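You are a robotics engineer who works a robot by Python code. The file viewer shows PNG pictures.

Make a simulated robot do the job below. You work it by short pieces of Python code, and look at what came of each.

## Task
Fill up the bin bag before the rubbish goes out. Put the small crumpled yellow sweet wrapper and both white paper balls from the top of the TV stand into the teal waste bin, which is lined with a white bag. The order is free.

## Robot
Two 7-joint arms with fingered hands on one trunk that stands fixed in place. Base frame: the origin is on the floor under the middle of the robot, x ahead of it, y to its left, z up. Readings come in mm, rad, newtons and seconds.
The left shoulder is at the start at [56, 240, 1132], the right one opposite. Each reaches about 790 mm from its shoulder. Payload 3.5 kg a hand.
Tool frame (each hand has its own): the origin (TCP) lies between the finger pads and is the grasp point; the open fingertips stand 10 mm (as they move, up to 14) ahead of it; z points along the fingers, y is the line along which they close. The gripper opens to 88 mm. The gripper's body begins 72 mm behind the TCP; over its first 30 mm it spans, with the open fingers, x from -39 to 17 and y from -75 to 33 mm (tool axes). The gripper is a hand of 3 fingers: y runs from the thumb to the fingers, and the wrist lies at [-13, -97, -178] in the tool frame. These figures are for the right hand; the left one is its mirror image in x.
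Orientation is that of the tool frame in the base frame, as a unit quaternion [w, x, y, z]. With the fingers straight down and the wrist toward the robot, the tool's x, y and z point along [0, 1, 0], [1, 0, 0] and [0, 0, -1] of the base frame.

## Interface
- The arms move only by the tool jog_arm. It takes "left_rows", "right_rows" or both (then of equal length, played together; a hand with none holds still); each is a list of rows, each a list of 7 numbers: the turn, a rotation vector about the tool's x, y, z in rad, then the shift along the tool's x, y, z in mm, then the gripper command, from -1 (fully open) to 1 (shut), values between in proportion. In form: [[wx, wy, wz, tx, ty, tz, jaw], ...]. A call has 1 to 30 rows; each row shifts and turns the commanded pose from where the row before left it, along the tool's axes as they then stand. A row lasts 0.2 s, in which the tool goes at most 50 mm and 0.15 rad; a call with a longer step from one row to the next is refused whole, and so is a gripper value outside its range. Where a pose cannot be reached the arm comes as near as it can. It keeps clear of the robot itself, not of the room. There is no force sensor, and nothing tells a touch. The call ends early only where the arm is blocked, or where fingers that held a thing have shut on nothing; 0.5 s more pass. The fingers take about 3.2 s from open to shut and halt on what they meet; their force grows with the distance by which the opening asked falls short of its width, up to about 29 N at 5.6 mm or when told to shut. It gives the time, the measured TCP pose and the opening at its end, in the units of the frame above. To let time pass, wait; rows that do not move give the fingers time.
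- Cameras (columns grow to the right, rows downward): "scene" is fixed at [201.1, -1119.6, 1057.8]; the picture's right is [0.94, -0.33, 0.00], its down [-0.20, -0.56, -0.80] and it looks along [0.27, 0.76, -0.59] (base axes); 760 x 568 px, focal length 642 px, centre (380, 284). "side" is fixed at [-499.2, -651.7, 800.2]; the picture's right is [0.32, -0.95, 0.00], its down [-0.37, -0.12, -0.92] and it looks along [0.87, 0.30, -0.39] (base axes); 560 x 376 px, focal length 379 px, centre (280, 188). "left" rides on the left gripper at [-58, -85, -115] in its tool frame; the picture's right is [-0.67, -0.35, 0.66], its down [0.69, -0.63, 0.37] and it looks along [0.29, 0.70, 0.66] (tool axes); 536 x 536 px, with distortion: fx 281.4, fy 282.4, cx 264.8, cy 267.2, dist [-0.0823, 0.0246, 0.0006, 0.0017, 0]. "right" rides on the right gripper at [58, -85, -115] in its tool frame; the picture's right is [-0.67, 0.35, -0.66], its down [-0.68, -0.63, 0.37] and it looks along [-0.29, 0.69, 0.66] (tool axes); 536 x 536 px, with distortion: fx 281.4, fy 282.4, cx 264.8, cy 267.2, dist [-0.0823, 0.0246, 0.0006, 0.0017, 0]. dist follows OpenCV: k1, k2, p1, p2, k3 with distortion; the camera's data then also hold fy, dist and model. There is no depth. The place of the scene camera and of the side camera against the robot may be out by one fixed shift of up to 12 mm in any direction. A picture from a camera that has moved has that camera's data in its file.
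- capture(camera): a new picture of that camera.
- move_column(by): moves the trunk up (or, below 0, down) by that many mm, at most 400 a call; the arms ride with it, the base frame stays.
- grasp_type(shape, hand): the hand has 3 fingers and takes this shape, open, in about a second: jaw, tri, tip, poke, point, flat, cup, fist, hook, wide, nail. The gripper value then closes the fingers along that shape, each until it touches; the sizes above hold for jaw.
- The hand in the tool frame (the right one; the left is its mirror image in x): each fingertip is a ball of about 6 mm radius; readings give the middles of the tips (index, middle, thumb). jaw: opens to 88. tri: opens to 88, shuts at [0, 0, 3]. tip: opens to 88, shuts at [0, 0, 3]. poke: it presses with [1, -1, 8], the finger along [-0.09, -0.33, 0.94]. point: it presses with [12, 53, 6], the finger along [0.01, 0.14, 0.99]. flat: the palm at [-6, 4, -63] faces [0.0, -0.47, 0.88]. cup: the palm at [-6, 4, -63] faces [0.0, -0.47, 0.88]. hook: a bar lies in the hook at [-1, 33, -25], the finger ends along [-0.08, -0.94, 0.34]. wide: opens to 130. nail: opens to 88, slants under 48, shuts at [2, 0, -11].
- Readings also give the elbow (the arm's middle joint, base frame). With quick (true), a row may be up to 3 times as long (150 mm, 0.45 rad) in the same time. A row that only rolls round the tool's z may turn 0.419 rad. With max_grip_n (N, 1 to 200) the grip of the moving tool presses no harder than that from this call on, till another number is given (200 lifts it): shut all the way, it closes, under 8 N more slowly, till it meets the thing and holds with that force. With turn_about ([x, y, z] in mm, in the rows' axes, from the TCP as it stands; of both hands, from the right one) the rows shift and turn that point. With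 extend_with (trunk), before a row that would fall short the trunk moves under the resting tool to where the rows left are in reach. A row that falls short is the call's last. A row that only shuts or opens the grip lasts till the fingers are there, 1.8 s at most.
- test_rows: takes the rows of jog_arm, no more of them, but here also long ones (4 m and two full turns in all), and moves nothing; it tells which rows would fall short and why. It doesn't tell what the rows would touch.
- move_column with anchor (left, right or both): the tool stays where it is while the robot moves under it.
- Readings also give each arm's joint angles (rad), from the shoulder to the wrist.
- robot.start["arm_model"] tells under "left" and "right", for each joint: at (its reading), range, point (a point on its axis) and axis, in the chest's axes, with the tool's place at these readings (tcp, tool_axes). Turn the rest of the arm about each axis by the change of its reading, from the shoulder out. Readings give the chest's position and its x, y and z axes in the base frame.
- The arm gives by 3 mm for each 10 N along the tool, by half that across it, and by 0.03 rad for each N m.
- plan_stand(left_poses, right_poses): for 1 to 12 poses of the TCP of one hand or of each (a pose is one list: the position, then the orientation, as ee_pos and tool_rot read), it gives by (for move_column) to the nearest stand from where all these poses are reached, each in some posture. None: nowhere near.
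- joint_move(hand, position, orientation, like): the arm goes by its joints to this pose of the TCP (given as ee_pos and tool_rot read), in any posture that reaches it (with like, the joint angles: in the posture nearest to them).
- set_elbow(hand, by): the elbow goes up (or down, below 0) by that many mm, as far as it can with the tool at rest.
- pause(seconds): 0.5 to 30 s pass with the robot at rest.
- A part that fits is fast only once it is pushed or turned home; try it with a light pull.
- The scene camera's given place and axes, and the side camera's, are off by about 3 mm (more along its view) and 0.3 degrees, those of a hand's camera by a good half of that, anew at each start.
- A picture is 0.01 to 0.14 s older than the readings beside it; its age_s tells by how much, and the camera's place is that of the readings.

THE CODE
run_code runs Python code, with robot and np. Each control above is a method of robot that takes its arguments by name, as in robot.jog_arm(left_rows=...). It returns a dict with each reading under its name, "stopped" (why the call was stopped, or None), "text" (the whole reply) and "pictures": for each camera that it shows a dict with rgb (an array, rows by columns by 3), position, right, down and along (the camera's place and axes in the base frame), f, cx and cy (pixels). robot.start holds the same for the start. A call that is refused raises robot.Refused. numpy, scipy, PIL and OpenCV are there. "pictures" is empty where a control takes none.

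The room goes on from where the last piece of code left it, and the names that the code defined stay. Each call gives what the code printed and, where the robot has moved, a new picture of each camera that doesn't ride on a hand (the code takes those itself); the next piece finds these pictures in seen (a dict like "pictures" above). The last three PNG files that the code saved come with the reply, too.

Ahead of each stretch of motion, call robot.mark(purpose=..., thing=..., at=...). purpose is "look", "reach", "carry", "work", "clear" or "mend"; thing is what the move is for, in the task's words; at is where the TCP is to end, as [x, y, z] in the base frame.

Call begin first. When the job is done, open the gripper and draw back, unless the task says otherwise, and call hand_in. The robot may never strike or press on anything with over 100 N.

Request:
begin()

```text
The code runs in /workdir/runs/start0.
t: 0.0
left_ee_pos: [278.8, -23.4, 757.5]
left_tool_rot: [-0.001, 0.707, 0.707, 0.0]
left_opening: 87.5
left_shape: jaw
left_fingertips: [[-5.5, 49.3, 1.8], [8.9, 49.8, 2.9], [0.6, -49.6, 1.8]]
left_joint angles: [-0.014, -0.042, -1.004, 2.1, -0.042, -1.953, 1.417]
left_elbow: [18.7, 203.5, 832.0]
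right_ee_pos: [298.3, -319.4, 749.6]
right_tool_rot: [-0.001, 0.707, 0.707, -0.001]
right_opening: 87.6
right_shape: jaw
right_fingertips: [[4.6, 49.7, 2.4], [-8.6, 49.6, 2.9], [0.9, -50.2, 1.3]]
right_joint angles: [-0.405, 0.733, -0.059, 2.379, 0.658, -1.239, 0.845]
right_elbow: [-67.2, -439.0, 934.6]
trunk travel left (down, up): [-214.0, 241.0]
chest position: [17.2, -0.8, 1136.7]
chest axes: [[0.9881, 0.0, -0.1539], [0.0002, 1.0, 0.0013], [0.1539, -0.0013, 0.9881]]
at 0 s; pictures: scene, side
```

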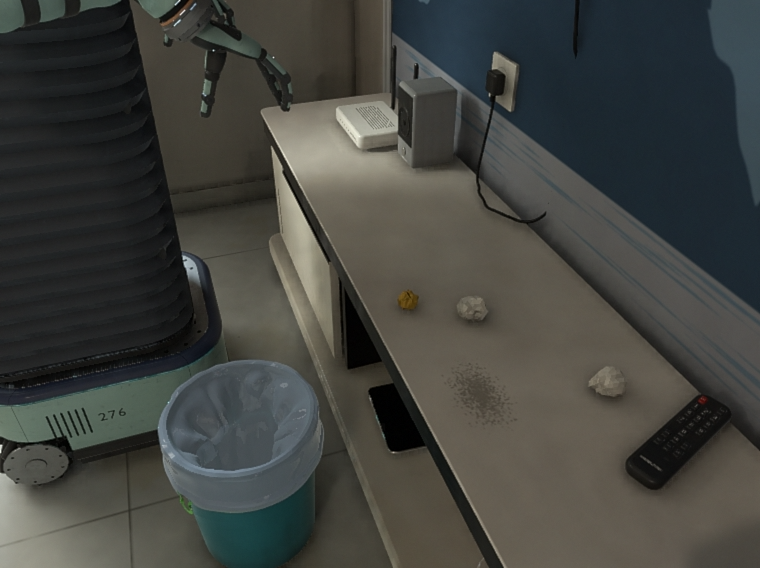

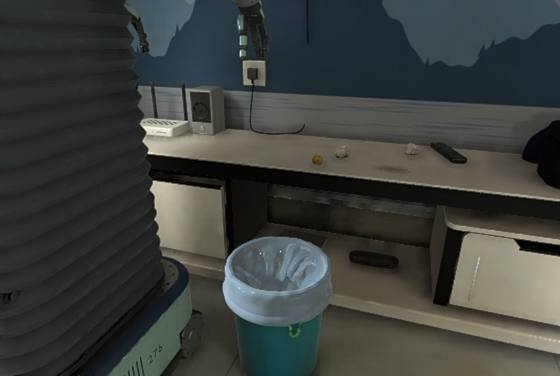

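```python
from PIL import Image
import cv2
S=robot.start
print(S.keys())
for k,p in S['pictures'].items():
    print(k,{a:(b if a!='rgb' else b.shape) for a,b in p.items()})
print(S['arm_model'])
sc=S['pictures']['scene']; sd=S['pictures']['side']
Image.fromarray(sc['rgb']).resize((1520,1136),Image.LANCZOS).save('scene.png')
Image.fromarray(sd['rgb']).resize((1680,1128),Image.LANCZOS).save('side.png')
r=robot.capture(camera='right')
print(r['text'])
pr=r['pictures']['right']
print({a:(b if a!='rgb' else b.shape) for a,b in pr.items()})
Image.fromarray(pr['rgb']).resize((1072,1072),Image.LANCZOS).save('right.png')
```

```text
dict_keys(['stopped', 'text', 't', 'left_ee_pos', 'left_tool_rot', 'left_opening', 'left_shape', 'left_fingertips', 'left_joint angles', 'left_elbow', 'right_ee_pos', 'right_tool_rot', 'right_opening', 'right_shape', 'right_fingertips', 'right_joint angles', 'right_elbow', 'trunk travel left (down, up)', 'chest position', 'chest axes', 'pictures', 'arm_model'])
scene {'position': array([  201.1, -1119.6,  1057.8]), 'right': array([ 0.9438, -0.3305,  0.    ]), 'down': array([-0.1964, -0.5609, -0.8043]), 'along': array([ 0.2658,  0.7591, -0.5942]), 'f': 642.2, 'cx': 380.0, 'cy': 284.0, 'age_s': 0.045, 'rgb': (568, 760, 3)}
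right {'position': array([ 214.2, -261.5,  863.7]), 'right': array([ 0.3488, -0.6702,  0.6551]), 'down': array([-0.6298, -0.6852, -0.3658]), 'along': array([ 0.6941, -0.285 , -0.6611]), 'f': 281.4, 'cx': 264.8, 'cy': 267.2, 'fy': 282.4, 'dist': array([-0.0823,  0.0246,  0.0006,  0.0017,  0.    ]), 'model': 'radial', 'age_s': 0.022, 'rgb': (536, 536, 3)}
left {'position': array([193.7, -83.6, 872.5]), 'right': array([-0.3498, -0.6682, -0.6566]), 'down': array([-0.6295,  0.6867, -0.3635]), 'along': array([ 0.6938,  0.2862, -0.6609]), 'f': 281.4, 'cx': 264.8, 'cy': 267.2, 'fy': 282.4, 'dist': array([-0.0823,  0.0246,  0.0006,  0.0017,  0.    ]), 'model': 'radial', 'age_s': 0.036, 'rgb': (536, 536, 3)}
side {'position': array([-499.2, -651.7,  800.2]), 'right': array([ 0.3212, -0.947 ,  0.    ]), 'down': array([-0.3657, -0.124 , -0.9224]), 'along': array([ 0.8735,  0.2963, -0.3862]), 'f': 379.1, 'cx': 280.0, 'cy': 188.0, 'age_s': 0.031, 'rgb': (376, 560, 3)}
{'left': {'at': [-0.01431, -0.04276, -1.00356, 2.09946, -0.04136, -1.95233, 1.41808], 'range': [[-1.15192, 2.96706], [-0.40143, 2.56563], [-2.56563, 2.56563], [0.03491, 2.51327], [-2.86234, 2.86234], [-2.86234, 2.86234], [-3.00197, 3.00197]], 'point': [[39.0, 174.5, 0.9], [38.8, 241.9, 0.8], [37.6, 237.9, -89.5], [50.6, 204.4, -299.2], [101.4, 126.7, -275.2], [193.5, -10.1, -172.2], [233.0, -10.1, -210.5]], 'axis': [[0.0, -0.9557, -0.2943], [0.9999, 0.004, -0.0129], [0.0128, 0.0441, 0.9989], [-0.8409, -0.5401, 0.0346], [-0.4736, 0.7034, -0.5299], [-0.955, -0.132, -0.2655], [-0.7174, 0.0005, 0.6966]], 'slides': [False, False, False, False, False, False, False], 'tcp': [316.6, -22.9, -333.0], 'tool_axes': [[0.0, 1.0, -0.0008], [0.9881, 0.0001, 0.1537], [0.1537, -0.0007, -0.9881]]}, 'right': {'at': [-0.40457, 0.73304, -0.05986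, 2.37958, 0.65834, -1.23988, 0.84491], 'range': [[-1.15192, 2.96706], [-0.40143, 2.56563], [-2.56563, 2.56563], [0.03491, 2.51327], [-2.86234, 2.86234], [-2.86234, 2.86234], [-3.00197, 3.00197]], 'point': [[39.0, -171.5, 1.3], [31.1, -238.4, 2.9], [-1.1, -297.0, -57.8], [-50.1, -435.7, -211.5], [42.7, -411.8, -215.1], [214.7, -330.2, -175.9], [254.2, -330.3, -214.2]], 'axis': [[-0.0004, -0.955, 0.2968], [-0.9195, 0.117, 0.3752], [-0.3569, -0.6483, -0.6726], [0.2193, -0.758, 0.6143], [0.8851, 0.4195, 0.2016], [0.8104, -0.574, 0.1175], [0.7173, -0.0013, -0.6968]], 'slides': [False, False, False, False, False, False, False], 'tcp': [337.7, -317.8, -336.8], 'tool_axes': [[-0.0007, 1.0, -0.0026], [0.9882, 0.0011, 0.1535], [0.1535, -0.0024, -0.9882]]}}
taken
{'position': array([ 214.2, -261.5,  863.7]), 'right': array([ 0.3488, -0.6702,  0.6551]), 'down': array([-0.6298, -0.6852, -0.3658]), 'along': array([ 0.6941, -0.285 , -0.6611]), 'f': 281.4, 'cx': 264.8, 'cy': 267.2, 'fy': 282.4, 'dist': array([-0.0823,  0.0246,  0.0006,  0.0017,  0.    ]), 'model': 'radial', 'age_s': 0.022, 'rgb': (536, 536, 3)}
at 0 s; pictures: scene.png, side.png, right.png
```

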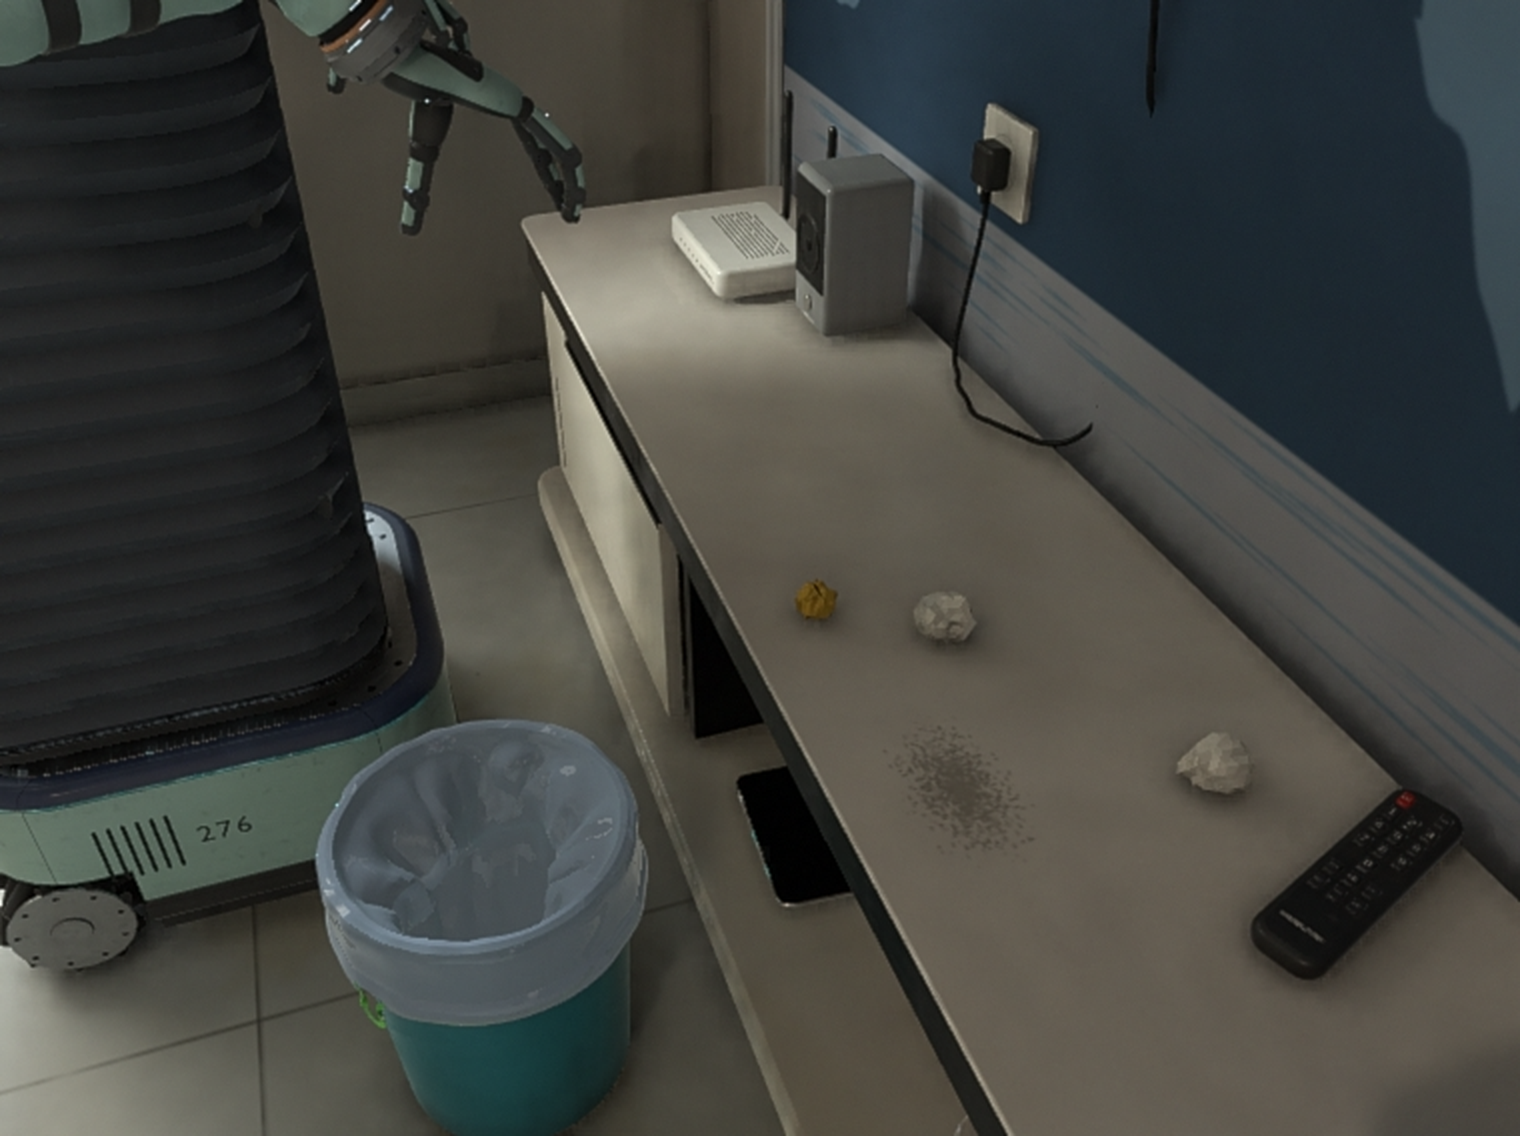

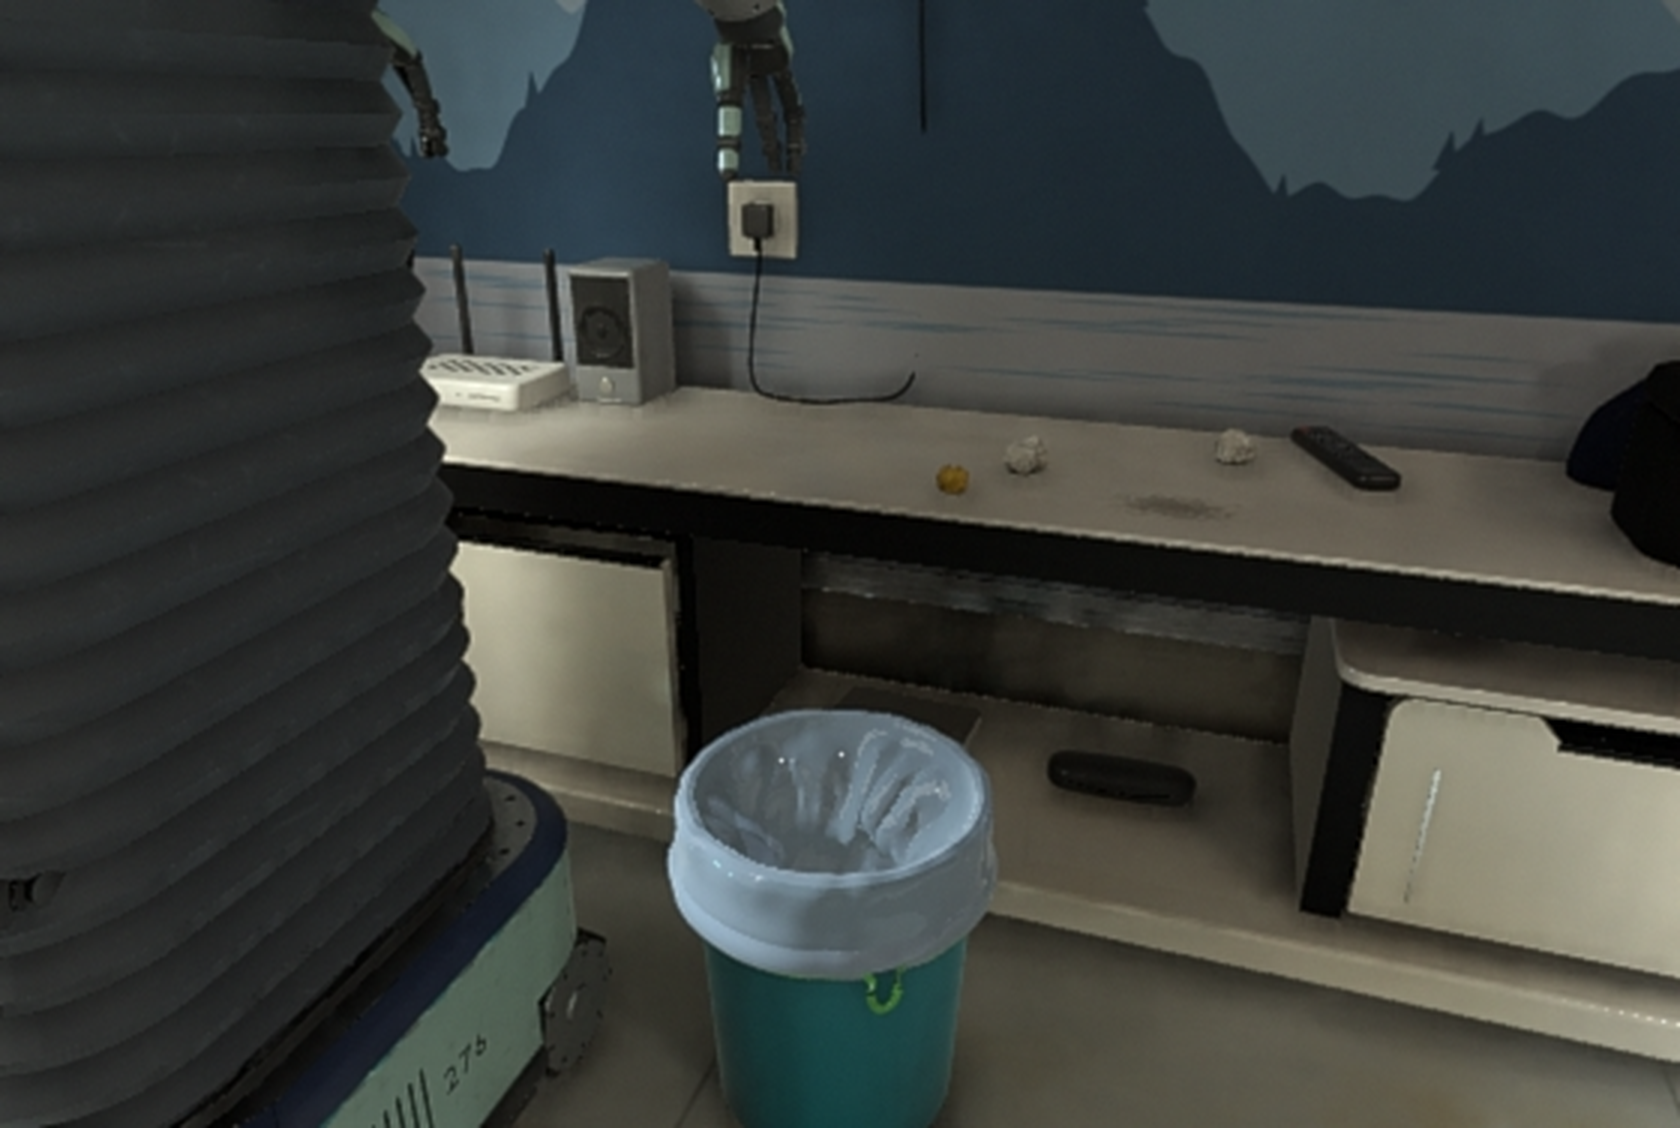

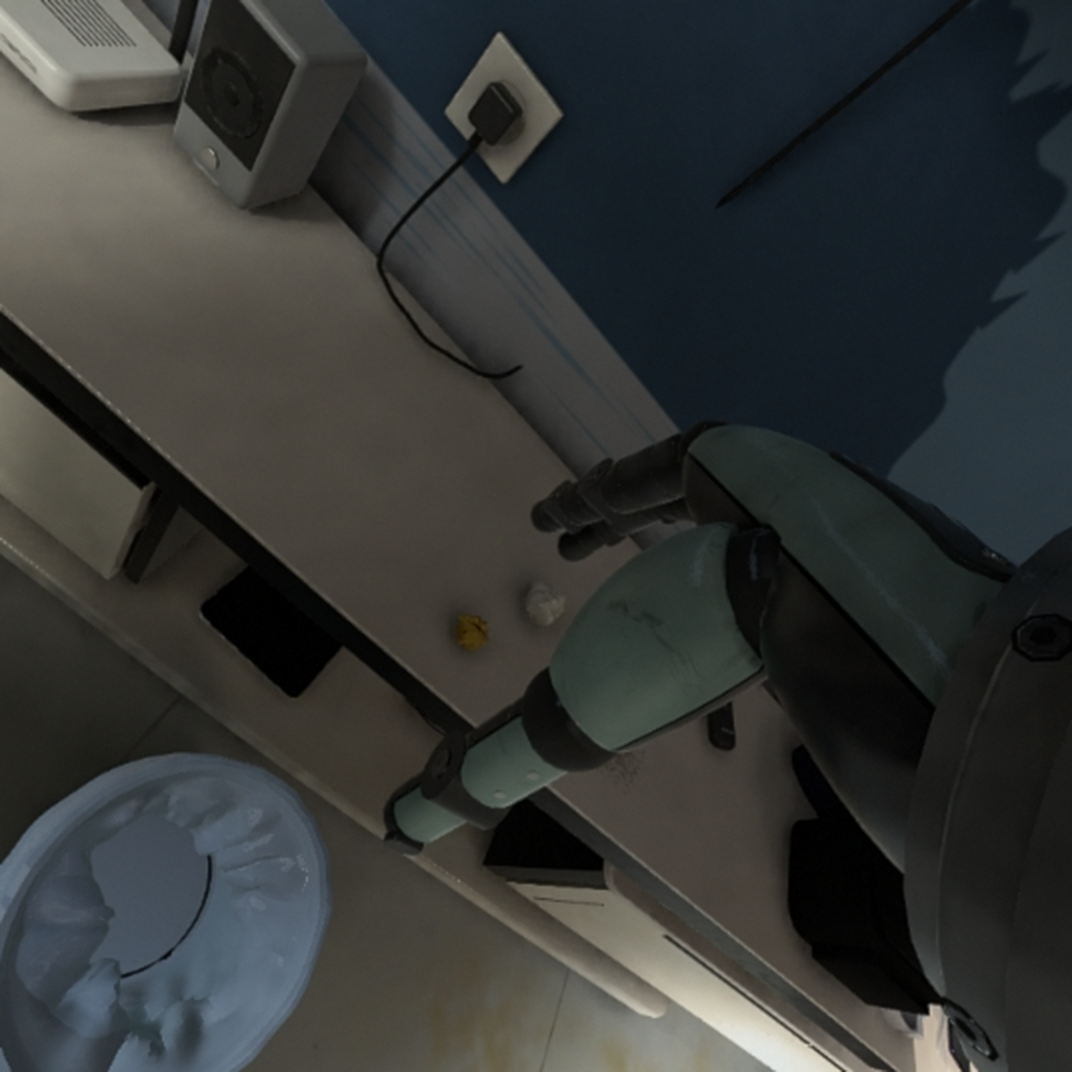

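```python
from scipy.spatial.transform import Rotation as Rot
def ray(p,u,v):
    if 'dist' in p:
        K=np.array([[p['f'],0,p['cx']],[0,p['fy'],p['cy']],[0,0,1]])
        x,y=cv2.undistortPoints(np.array([[[u,v]]],float),K,np.array(p['dist'],float))[0,0]
    else:
        x=(u-p['cx'])/p['f']; y=(v-p['cy'])/p['f']
    d=x*p['right']+y*p['down']+p['along']
    return np.array(p['position'],float), d/np.linalg.norm(d)
def proj(p,X):
    X=np.atleast_2d(np.array(X,float))-p['position']
    c=np.stack([X@p['right'],X@p['down'],X@p['along']],1)
    if 'dist' in p:
        K=np.array([[p['f'],0,p['cx']],[0,p['fy'],p['cy']],[0,0,1]])
        return cv2.projectPoints(c,np.zeros(3),np.zeros(3),K,np.array(p['dist'],float))[0][:,0]
    return np.stack([p['cx']+p['f']*c[:,0]/c[:,2],p['cy']+p['f']*c[:,1]/c[:,2]],1)
def tri(obs):
    A=np.zeros((3,3));b=np.zeros(3);rs=[]
    for p,u,v in obs:
        o,d=ray(p,u,v);M=np.eye(3)-np.outer(d,d);A+=M;b+=M@o;rs.append((o,M))
    X=np.linalg.solve(A,b)
    return X,[round(float(np.linalg.norm(M@(X-o))),1) for o,M in rs]
def onz(p,u,v,z):
    o,d=ray(p,u,v);return o+d*(z-o[2])/d[2]
def crop(p,u,v,h,s,gain=1.6):
    im=Image.fromarray(np.clip(p['rgb']*gain,0,255).astype(np.uint8))
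    return im.crop((u-h,v-h,u+h,v+h)).resize((2*h*s,2*h*s),Image.BICUBIC)
def mont(ims,cols,name):
    w,h=ims[0].size;rows=(len(ims)+cols-1)//cols
    M=Image.new('RGB',(w*cols,h*rows))
    for i,im in enumerate(ims):M.paste(im,((i%cols)*w,(i//cols)*h))
    M.save(name)
pl=S['pictures']['left']
mont([crop(sc,408,300,25,8),crop(sc,472,308,25,8),crop(sc,608,382,25,8),crop(sd,317,160,25,8),crop(sd,342,152,25,8),crop(sd,411,149,25,8),crop(pr,236,316,25,8,2),crop(pr,272,302,25,8,2)],3,'c.png')
Image.fromarray(np.clip(pl['rgb']*1.6,0,255).astype(np.uint8)).resize((1072,1072),Image.LANCZOS).save('left.png')
print(tri([(sc,408,300),(sd,317.5,160)]),tri([(sc,408,300),(sd,317.5,160),(pr,236,316)]))
print(tri([(sc,472.5,308),(sd,342,152)]),tri([(sc,472.5,308),(sd,342,152),(pr,272,302)]))
print(tri([(sc,608,382),(sd,411.5,149)]))
```

```text
(array([ 489.07080225, -424.38248798,  467.0776132 ]), [4.9, 4.9]) (array([ 487.46368797, -426.60840996,  468.80460709]), [5.1, 5.1, 1.8])
(array([ 568.10595022, -478.74796284,  472.27187926]), [4.6, 4.6]) (array([ 567.61742684, -479.56258867,  473.09417255]), [4.6, 4.8, 0.9])
(array([ 664.01419818, -670.75302596,  472.18924032]), [4.4, 4.4])
at 0 s; pictures: c.png, left.png
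```

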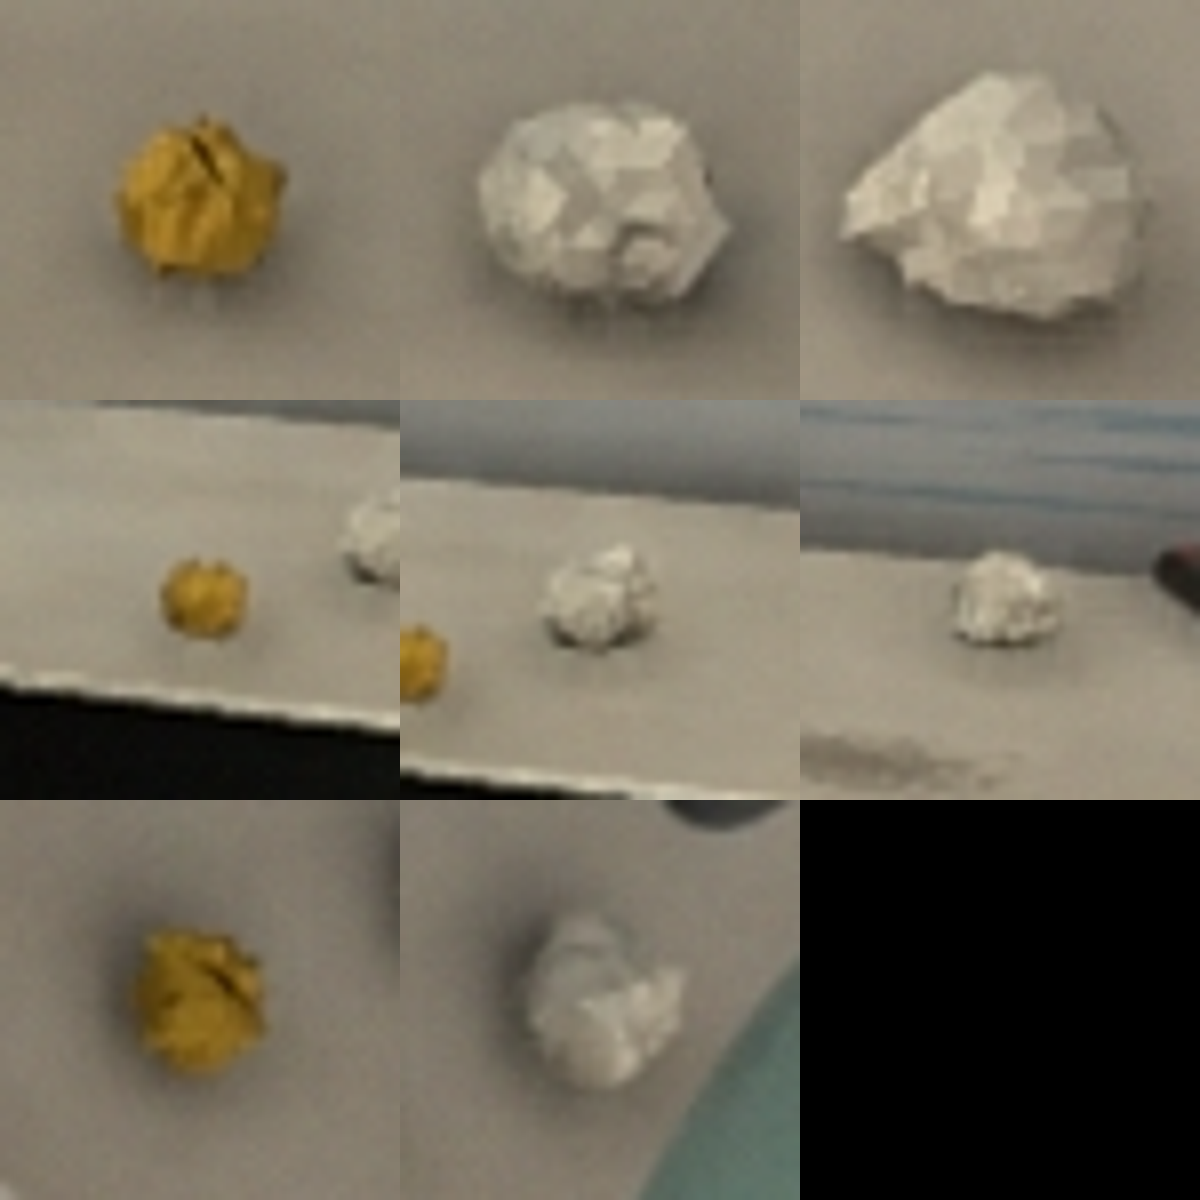

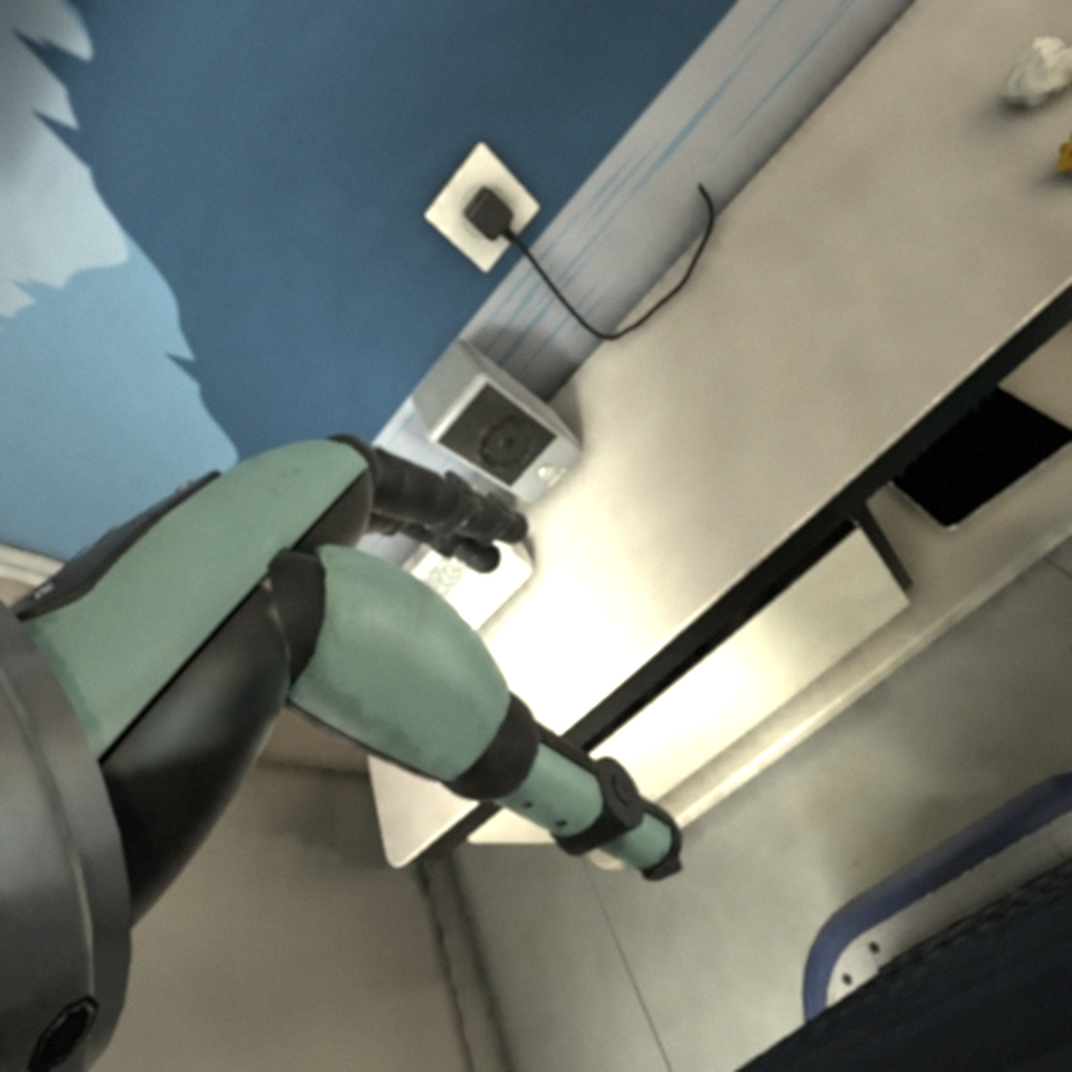

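```python
def grid(p,u,v,h,s,gain=1.6,step=10):
    from PIL import ImageDraw
    im=crop(p,u,v,h,s,gain);d=ImageDraw.Draw(im)
    for a in range((u-h)//step*step+step,u+h,step):
        x=(a-(u-h))*s; d.line([(x,0),(x,8)],fill=(255,0,0)); d.text((x+2,8),str(a),fill=(255,255,0))
        for b in range((v-h)//step*step+step,v+h,step):
            y=(b-(v-h))*s; d.point([(x,y),(x+1,y),(x,y+1),(x-1,y),(x,y-1)],fill=(255,0,0))
    for b in range((v-h)//step*step+step,v+h,step):
        y=(b-(v-h))*s; d.line([(0,y),(8,y)],fill=(255,0,0)); d.text((10,y-4),str(b),fill=(255,255,0))
    return im
mont([grid(sc,503,82,45,7),grid(sd,254,73,45,7),grid(pr,252,54,45,7,2.5),grid(pl,241,104,45,7,1.2)],2,'c.png')
def Rdown(yaw,tilt=0):
    # tool y along the horizontal direction yaw; tilt>0 tips the fingers forward (toward tool y)
    R0=np.array([[0,1,0],[1,0,0],[0,0,-1]],float).T
    return Rot.from_euler('z',yaw,degrees=True).as_matrix()@R0@Rot.from_euler('x',-tilt,degrees=True).as_matrix()
def q_of(R):
    x,y,z,w=Rot.from_matrix(R).as_quat();return [w,x,y,z]
def R_of(q):
    return Rot.from_quat([q[1],q[2],q[3],q[0]]).as_matrix()
print(Rdown(0,20))
for yaw3,t in [(-35,0),(-35,10),(-35,20),(0,0),(-20,0)]:
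    poses=[[488,-426,468]+q_of(Rdown(-15,t)),[568,-479,470]+q_of(Rdown(-20,t)),[664,-671,470]+q_of(Rdown(yaw3,t))]
    print(yaw3,t,robot.plan_stand(right_poses=poses)['text'])
# rim
from scipy.optimize import least_squares
rim_sc=np.array([(318,860),(340,797),(400,745),(500,720),(580,735),(630,785),(638,830),(600,893),(520,940),(440,952),(370,935),(330,900)])/2
rim_sd=np.array([(676,800),(700,750),(760,718),(840,709),(920,722),(975,760),(990,805),(960,848),(900,873),(830,882),(750,870),(695,838)])/3
for z in range(260,360,10):
    out=[]
    for p,r in ((sc,rim_sc),(sd,rim_sd)):
        P=np.array([onz(p,u,v,z)[:2] for u,v in r])
        f=least_squares(lambda a:np.linalg.norm(P-a[:2],axis=1)-a[2],[*P.mean(0),100]);out.append(f.x.round(0))
    print(z,out)
```

```text
[[ 0.          0.93969262  0.34202014]
 [ 1.          0.          0.        ]
 [ 0.          0.34202014 -0.93969262]]
-35 0 by: None
-35 10 by: None
-35 20 by: None
0 0 by: None
-20 0 by: None
260 [array([ 223., -360.,  127.]), array([ 266., -386.,  129.])]
270 [array([ 223., -369.,  126.]), array([ 252., -391.,  127.])]
280 [array([ 223., -379.,  124.]), array([ 238., -396.,  124.])]
290 [array([ 222., -388.,  122.]), array([ 224., -401.,  122.])]
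300 [array([ 222., -398.,  121.]), array([ 209., -406.,  120.])]
310 [array([ 222., -407.,  119.]), array([ 195., -411.,  117.])]
320 [array([ 222., -417.,  118.]), array([ 181., -415.,  115.])]
330 [array([ 221., -426.,  116.]), array([ 167., -420.,  112.])]
340 [array([ 221., -436.,  114.]), array([ 153., -425.,  110.])]
350 [array([ 221., -446.,  113.]), array([ 139., -430.,  108.])]
at 0 s; pictures: scene, side, c.png
```

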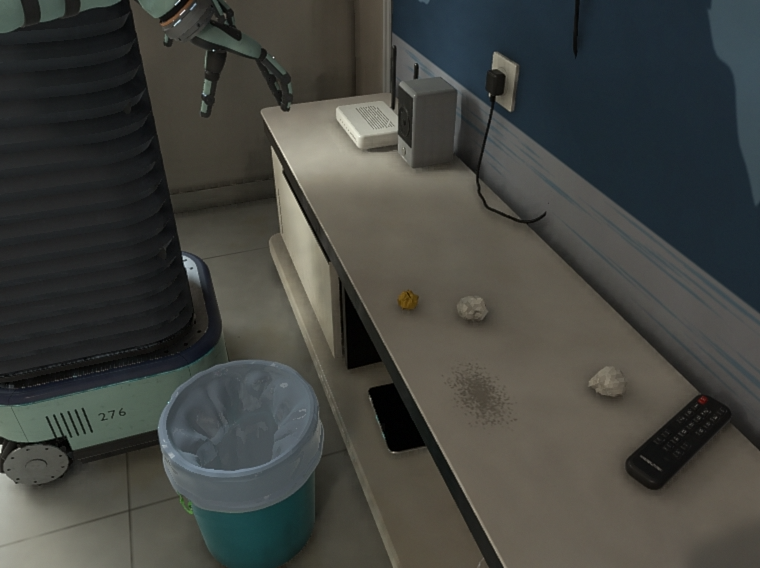

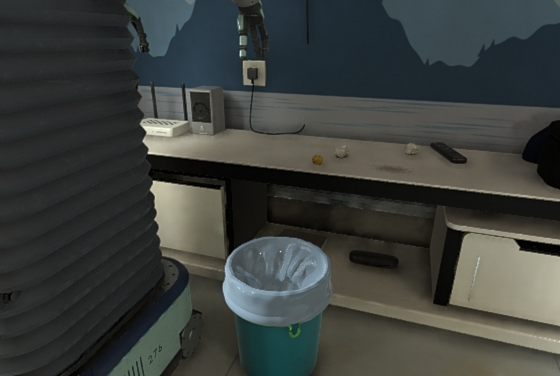

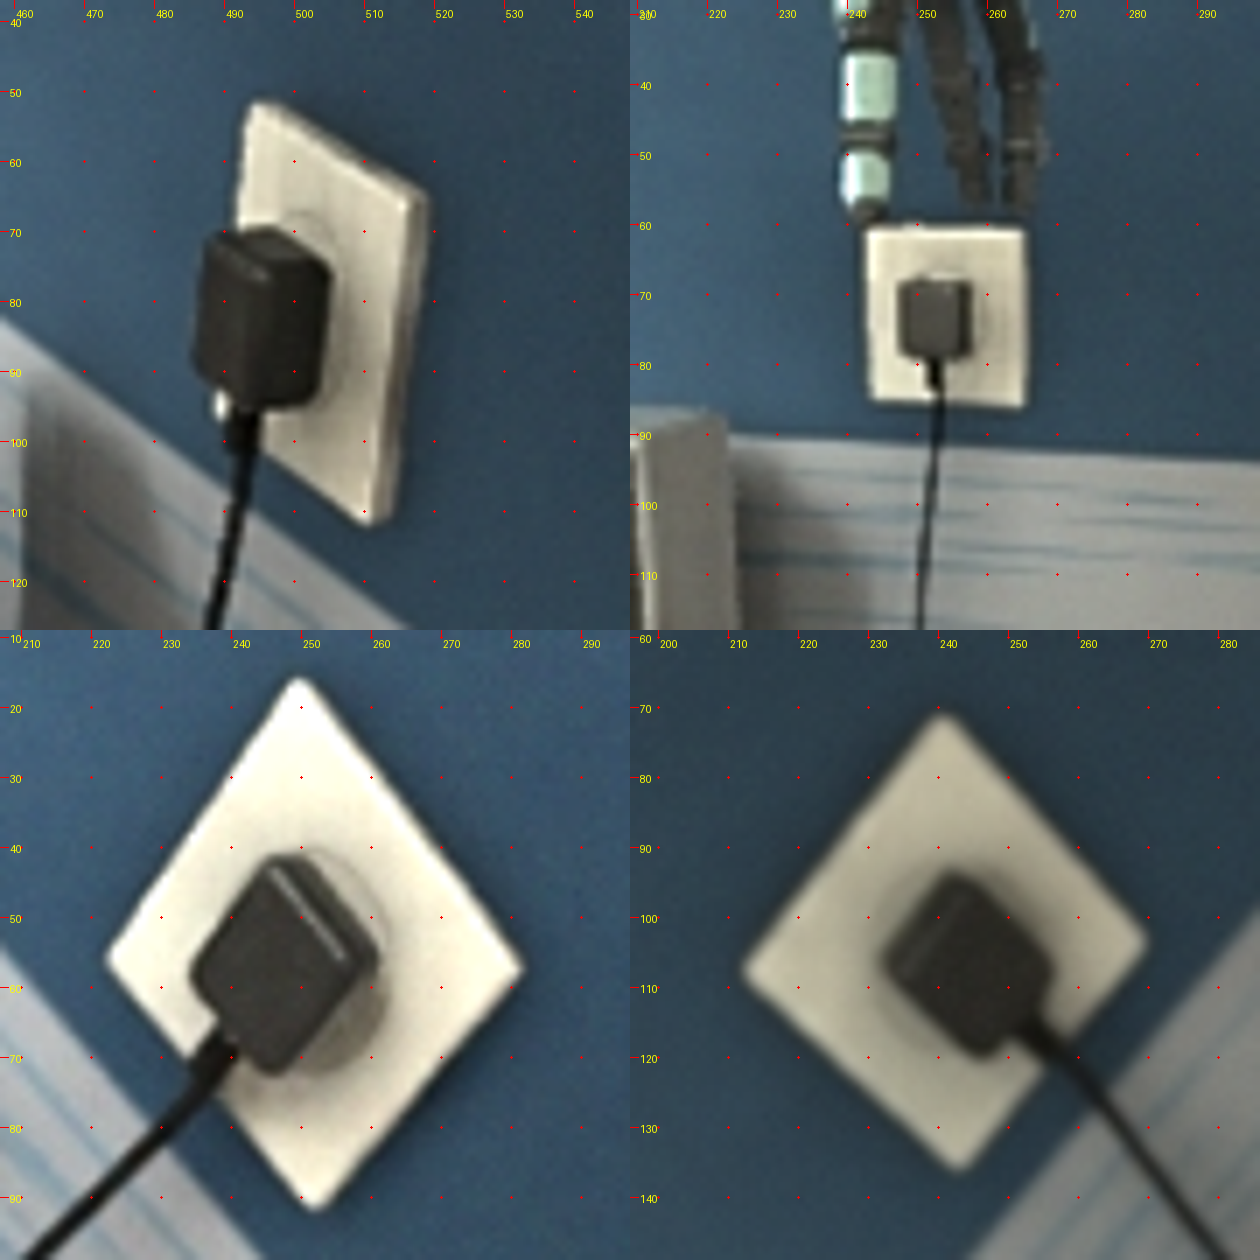

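```python
import time
t0=time.time()
for nm,P,yaws in [('w',[488,-426,468],[-15]),('b1',[568,-479,470],[-25]),('b2',[664,-671,470],[-40]),('bin',[222,-398,340],[-15,-60]),('bin',[222,-398,400],[-15])]:
    for y in yaws:
        for t in (0,15,30,45):
            r=robot.plan_stand(right_poses=[P+q_of(Rdown(y,t))])
            print(nm,P,y,t,r['text'])
print(time.time()-t0)
```

```text
w [488, -426, 468] -15 0 by: -200.0
w [488, -426, 468] -15 15 by: -200.0
w [488, -426, 468] -15 30 by: -200.0
w [488, -426, 468] -15 45 by: -200.0
b1 [568, -479, 470] -25 0 by: -200.0
b1 [568, -479, 470] -25 15 by: -200.0
b1 [568, -479, 470] -25 30 by: -200.0
b1 [568, -479, 470] -25 45 by: -200.0
b2 [664, -671, 470] -40 0 by: None
b2 [664, -671, 470] -40 15 by: None
b2 [664, -671, 470] -40 30 by: None
b2 [664, -671, 470] -40 45 by: None
bin [222, -398, 340] -15 0 by: -200.0
bin [222, -398, 340] -15 15 by: -200.0
bin [222, -398, 340] -15 30 by: -200.0
bin [222, -398, 340] -15 45 by: -200.0
bin [222, -398, 340] -60 0 by: -200.0
bin [222, -398, 340] -60 15 by: -200.0
bin [222, -398, 340] -60 30 by: -200.0
bin [222, -398, 340] -60 45 by: -200.0
bin [222, -398, 400] -15 0 by: -100.0
bin [222, -398, 400] -15 15 by: -200.0
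bin [222, -398, 400] -15 30 by: -200.0
bin [222, -398, 400] -15 45 by: -200.0
4.651169776916504
at 0 s; pictures: scene, side
```

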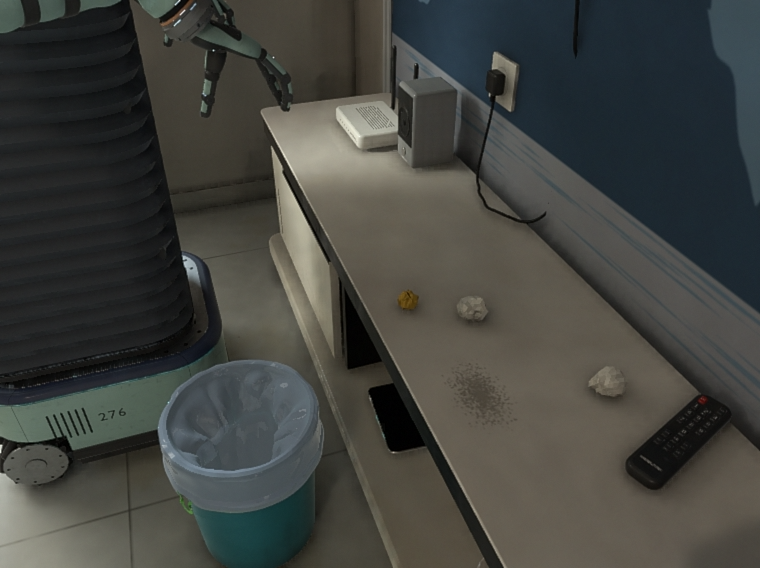

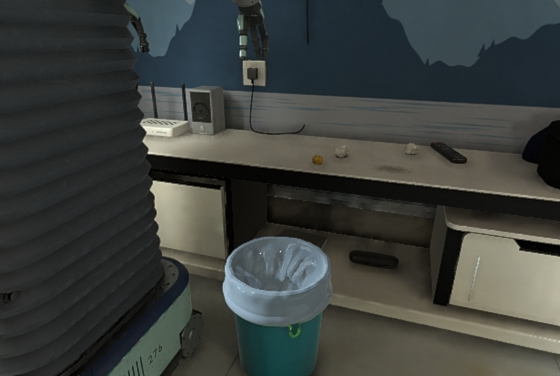

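```python
b2=np.array([664,-671,470.]); b1=np.array([568,-479,470.])
dirn=np.array([-0.78,0.62,0])
t0=time.time()
for y in (-20,-40,-60):
    for t in (0,15,25,35):
        lo,hi=0,200
        for i in range(6):
            m=(lo+hi)/2
            r=robot.plan_stand(right_poses=[list(b2+dirn*m)+q_of(Rdown(y,t))])
            if 'None' in r['text']: lo=m
            else: hi=m; last=r['text']
        print(y,t,hi,last)
print(time.time()-t0)
```

```text
-20 0 84.375 by: -200.0
-20 15 62.5 by: -200.0
-20 25 59.375 by: -200.0
-20 35 62.5 by: -200.0
-40 0 75.0 by: -200.0
-40 15 46.875 by: -200.0
-40 25 40.625 by: -200.0
-40 35 40.625 by: -200.0
-60 0 75.0 by: -200.0
-60 15 53.125 by: -200.0
-60 25 46.875 by: -200.0
-60 35 50.0 by: -200.0
13.17062759399414
at 0 s; pictures: scene, side
```

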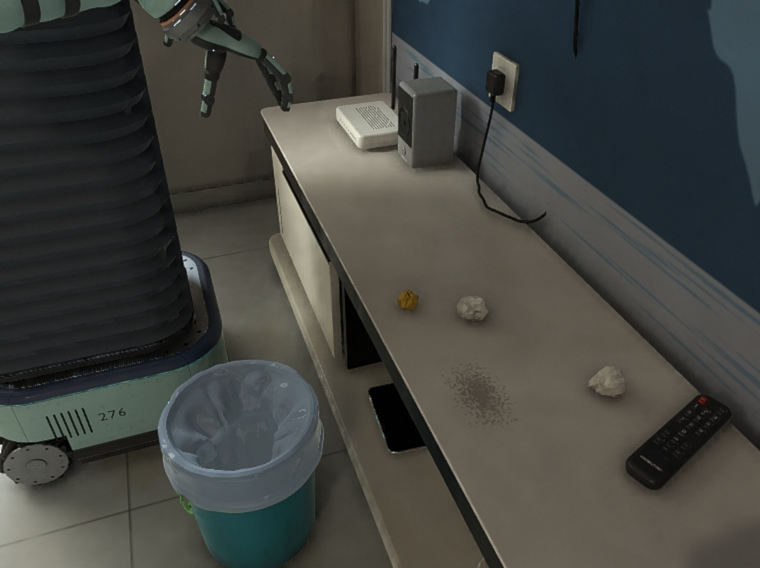

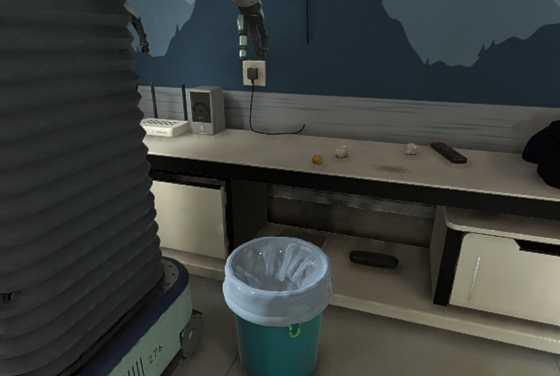

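```python
AM=S['arm_model']['right']
def fk_chest(q,AM=AM):
    T=np.eye(4);pts=[]
    for i in range(7):
        a=np.array(AM['axis'][i]);a=a/np.linalg.norm(a);p=np.array(AM['point'][i])
        pts.append(T[:3,:3]@p+T[:3,3])
        R=Rot.from_rotvec(a*(q[i]-AM['at'][i])).as_matrix()
        Ti=np.eye(4);Ti[:3,:3]=R;Ti[:3,3]=p-R@p
        T=T@Ti
    return T[:3,:3]@np.array(AM['tcp'])+T[:3,3], T[:3,:3]@np.array(AM['tool_axes']).T, np.array(pts)
def fk(q,st,AM=AM):
    C=np.array(st['chest axes']).T;c=np.array(st['chest position'])
    p,R,pts=fk_chest(q,AM)
    return C@p+c,C@R,pts@C.T+c
print(fk(S['right_joint angles'],S))
def rows_between(poses,p0,R0):
    rows=[];p=np.array(p0,float);R=R0
    for (p1,R1,j) in poses:
        w=Rot.from_matrix(R.T@R1).as_rotvec();t=R.T@(np.array(p1)-p)
        rows.append([*map(float,w),*map(float,t),float(j)]);p=np.array(p1,float);R=R1
    return rows
p0=np.array(S['right_ee_pos']);R0=R_of(S['right_tool_rot'])
for t in (0,28):
    r=robot.test_rows(right_rows=rows_between([(b2,Rdown(-43,t),-1)],p0,R0));print(r['text'])
# stand edges
for u,v in [(262,112),(335,255),(420,415),(504,567),(460,160),(540,240),(690,380)]:
    print((u,v),onz(sc,u,v,456).round(0))
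print('socket',tri([(sc,493.5,51.5),(sd,242.7,60.2),(pr,249.6,15.5),(pl,211.5,107.6)]),tri([(pr,249.6,15.5),(pl,211.5,107.6)]),tri([(sc,493.5,51.5),(sd,242.7,60.2)]))
print('socket',tri([(sc,511,112.3),(sd,265.6,86),(pr,252,92.3),(pl,270.3,103.3)]),tri([(pr,252,92.3),(pl,270.3,103.3)]),tri([(sc,511,112.3),(sd,265.6,86)]))
```

```text
(array([ 299.05658899, -318.55486251,  751.4819076 ]), array([[ 2.13148544e-04,  1.00006476e+00, -5.37794140e-05],
       [ 1.00000364e+00, -2.04130794e-04, -1.20689309e-03],
       [-1.25325781e-03, -5.06363535e-05, -1.00006717e+00]]), array([[  55.90167   , -172.30169   , 1131.75948   ],
       [  48.32125187, -239.20276581, 1134.47368959],
       [   7.12005904, -297.71703223, 1079.39128972],
       [ -65.05019129, -436.22341993,  934.92258733],
       [  26.11499429, -412.42012187,  917.07487277],
       [ 202.20267133, -331.0407757 ,  929.347213  ],
       [ 235.35390381, -331.1316194 ,  885.43569527]]))
right hand would fall short: row 1 (row 1: the arm is stretched; short by 221.0 mm and 0.279 rad; no clear posture reaches the last pose from here; with extend_with the robot looks for a place from which the rows are in reach)
right fingertips at the last pose, as now bent (base frame): [[705.0, -700.0, 471.0], [696.0, -711.0, 470.0], [629.0, -636.0, 471.0]]
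right hand would fall short: row 1 (row 1: the arm is stretched; short by 208.0 mm and 0.314 rad; the last pose is in reach with the trunk moved by -200.0 mm; with extend_with the robot looks for a place from which the rows are in reach)
right fingertips at the last pose, as now bent (base frame): [[701.0, -697.0, 494.0], [693.0, -708.0, 493.0], [634.0, -641.0, 448.0]]
(262, 112) [431. 422. 456.]
(335, 255) [ 426. -248.  456.]
(420, 415) [ 427. -624.  456.]
(504, 567) [ 430. -835.  456.]
(460, 160) [779.  13. 456.]
(540, 240) [ 775. -321.  456.]
(690, 380) [ 784. -685.  456.]
socket (array([784.47824421, -77.15887153, 704.10334363]), [4.2, 4.1, 3.7, 2.6]) (array([805.92784898, -74.28803007, 698.45163613]), [0.1, 0.1]) (array([783.39313091, -76.9611796 , 703.95464272]), [4.1, 4.1])
socket (array([ 784.72758697, -161.10025485,  620.03814938]), [5.5, 4.7, 2.9, 2.2]) (array([ 798.90301559, -161.29760998,  613.89120936]), [1.4, 1.4]) (array([ 784.83473678, -160.27189498,  620.08033961]), [5.1, 5.1])
at 0 s; pictures: scene, side
```

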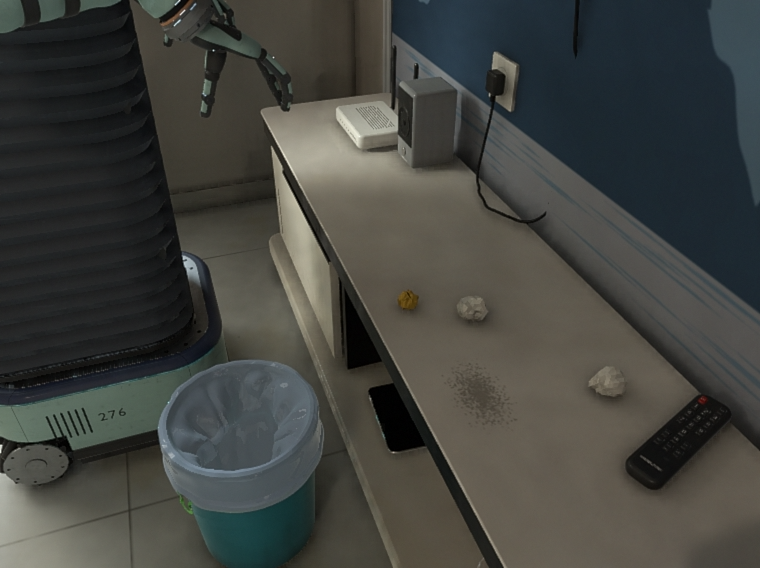

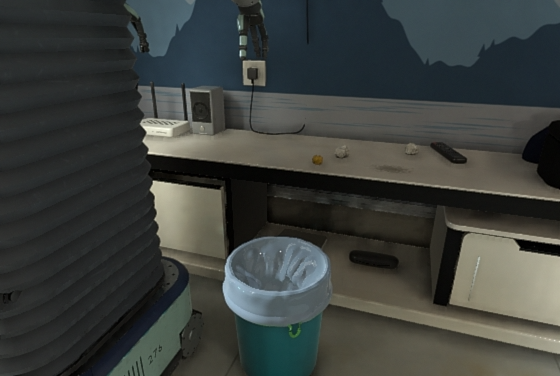

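```python
robot.mark(purpose="reach",thing="small crumpled yellow sweet wrapper",at=[298,-319,536])
r=robot.move_column(by=-214)
print(r['text']);st=r
c=robot.capture(camera='right');pr1=c['pictures']['right']
def show(p,name,g=1.8,s=2):
    Image.fromarray(np.clip(p['rgb']*g,0,255).astype(np.uint8)).resize((p['rgb'].shape[1]*s,p['rgb'].shape[0]*s),Image.LANCZOS).save(name)
show(pr1,'right.png')
pl1=robot.capture(camera='left')['pictures']['left'];show(pl1,'left.png',1.2)
```

```text
t: 1.9
left_ee_pos: [278.4, -25.5, 647.4]
left_tool_rot: [-0.003, 0.707, 0.707, 0.0]
left_opening: 87.5
left_shape: jaw
left_fingertips: [[-5.5, 49.3, 1.8], [8.9, 49.8, 2.9], [0.6, -49.6, 1.8]]
left_joint angles: [0.098, -0.003, -1.119, 2.208, -0.068, -2.107, 1.545]
left_elbow: [48.8, 212.7, 706.7]
left hand out of reach, approached as far as the arm can: row 1 (row 1: the arm would meet the robot's body; short by 103.0 mm and 0.0 rad)
right_ee_pos: [298.4, -320.4, 636.2]
right_tool_rot: [-0.005, 0.706, 0.708, -0.001]
right_opening: 87.6
right_shape: jaw
right_fingertips: [[4.6, 49.7, 2.4], [-8.6, 49.6, 2.9], [0.9, -50.2, 1.3]]
right_joint angles: [-0.476, 0.831, 0.005, 2.513, 0.564, -1.129, 0.949]
right_elbow: [-52.3, -456.6, 857.6]
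trunk travel left (down, up): [-103.0, 352.0]
chest position: [67.7, -0.2, 1013.7]
chest axes: [[0.9477, 0.0004, -0.319], [0.0, 1.0, 0.0012], [0.319, -0.0011, 0.9477]]
at 2 s; pictures: scene, side, right.png, left.png
```

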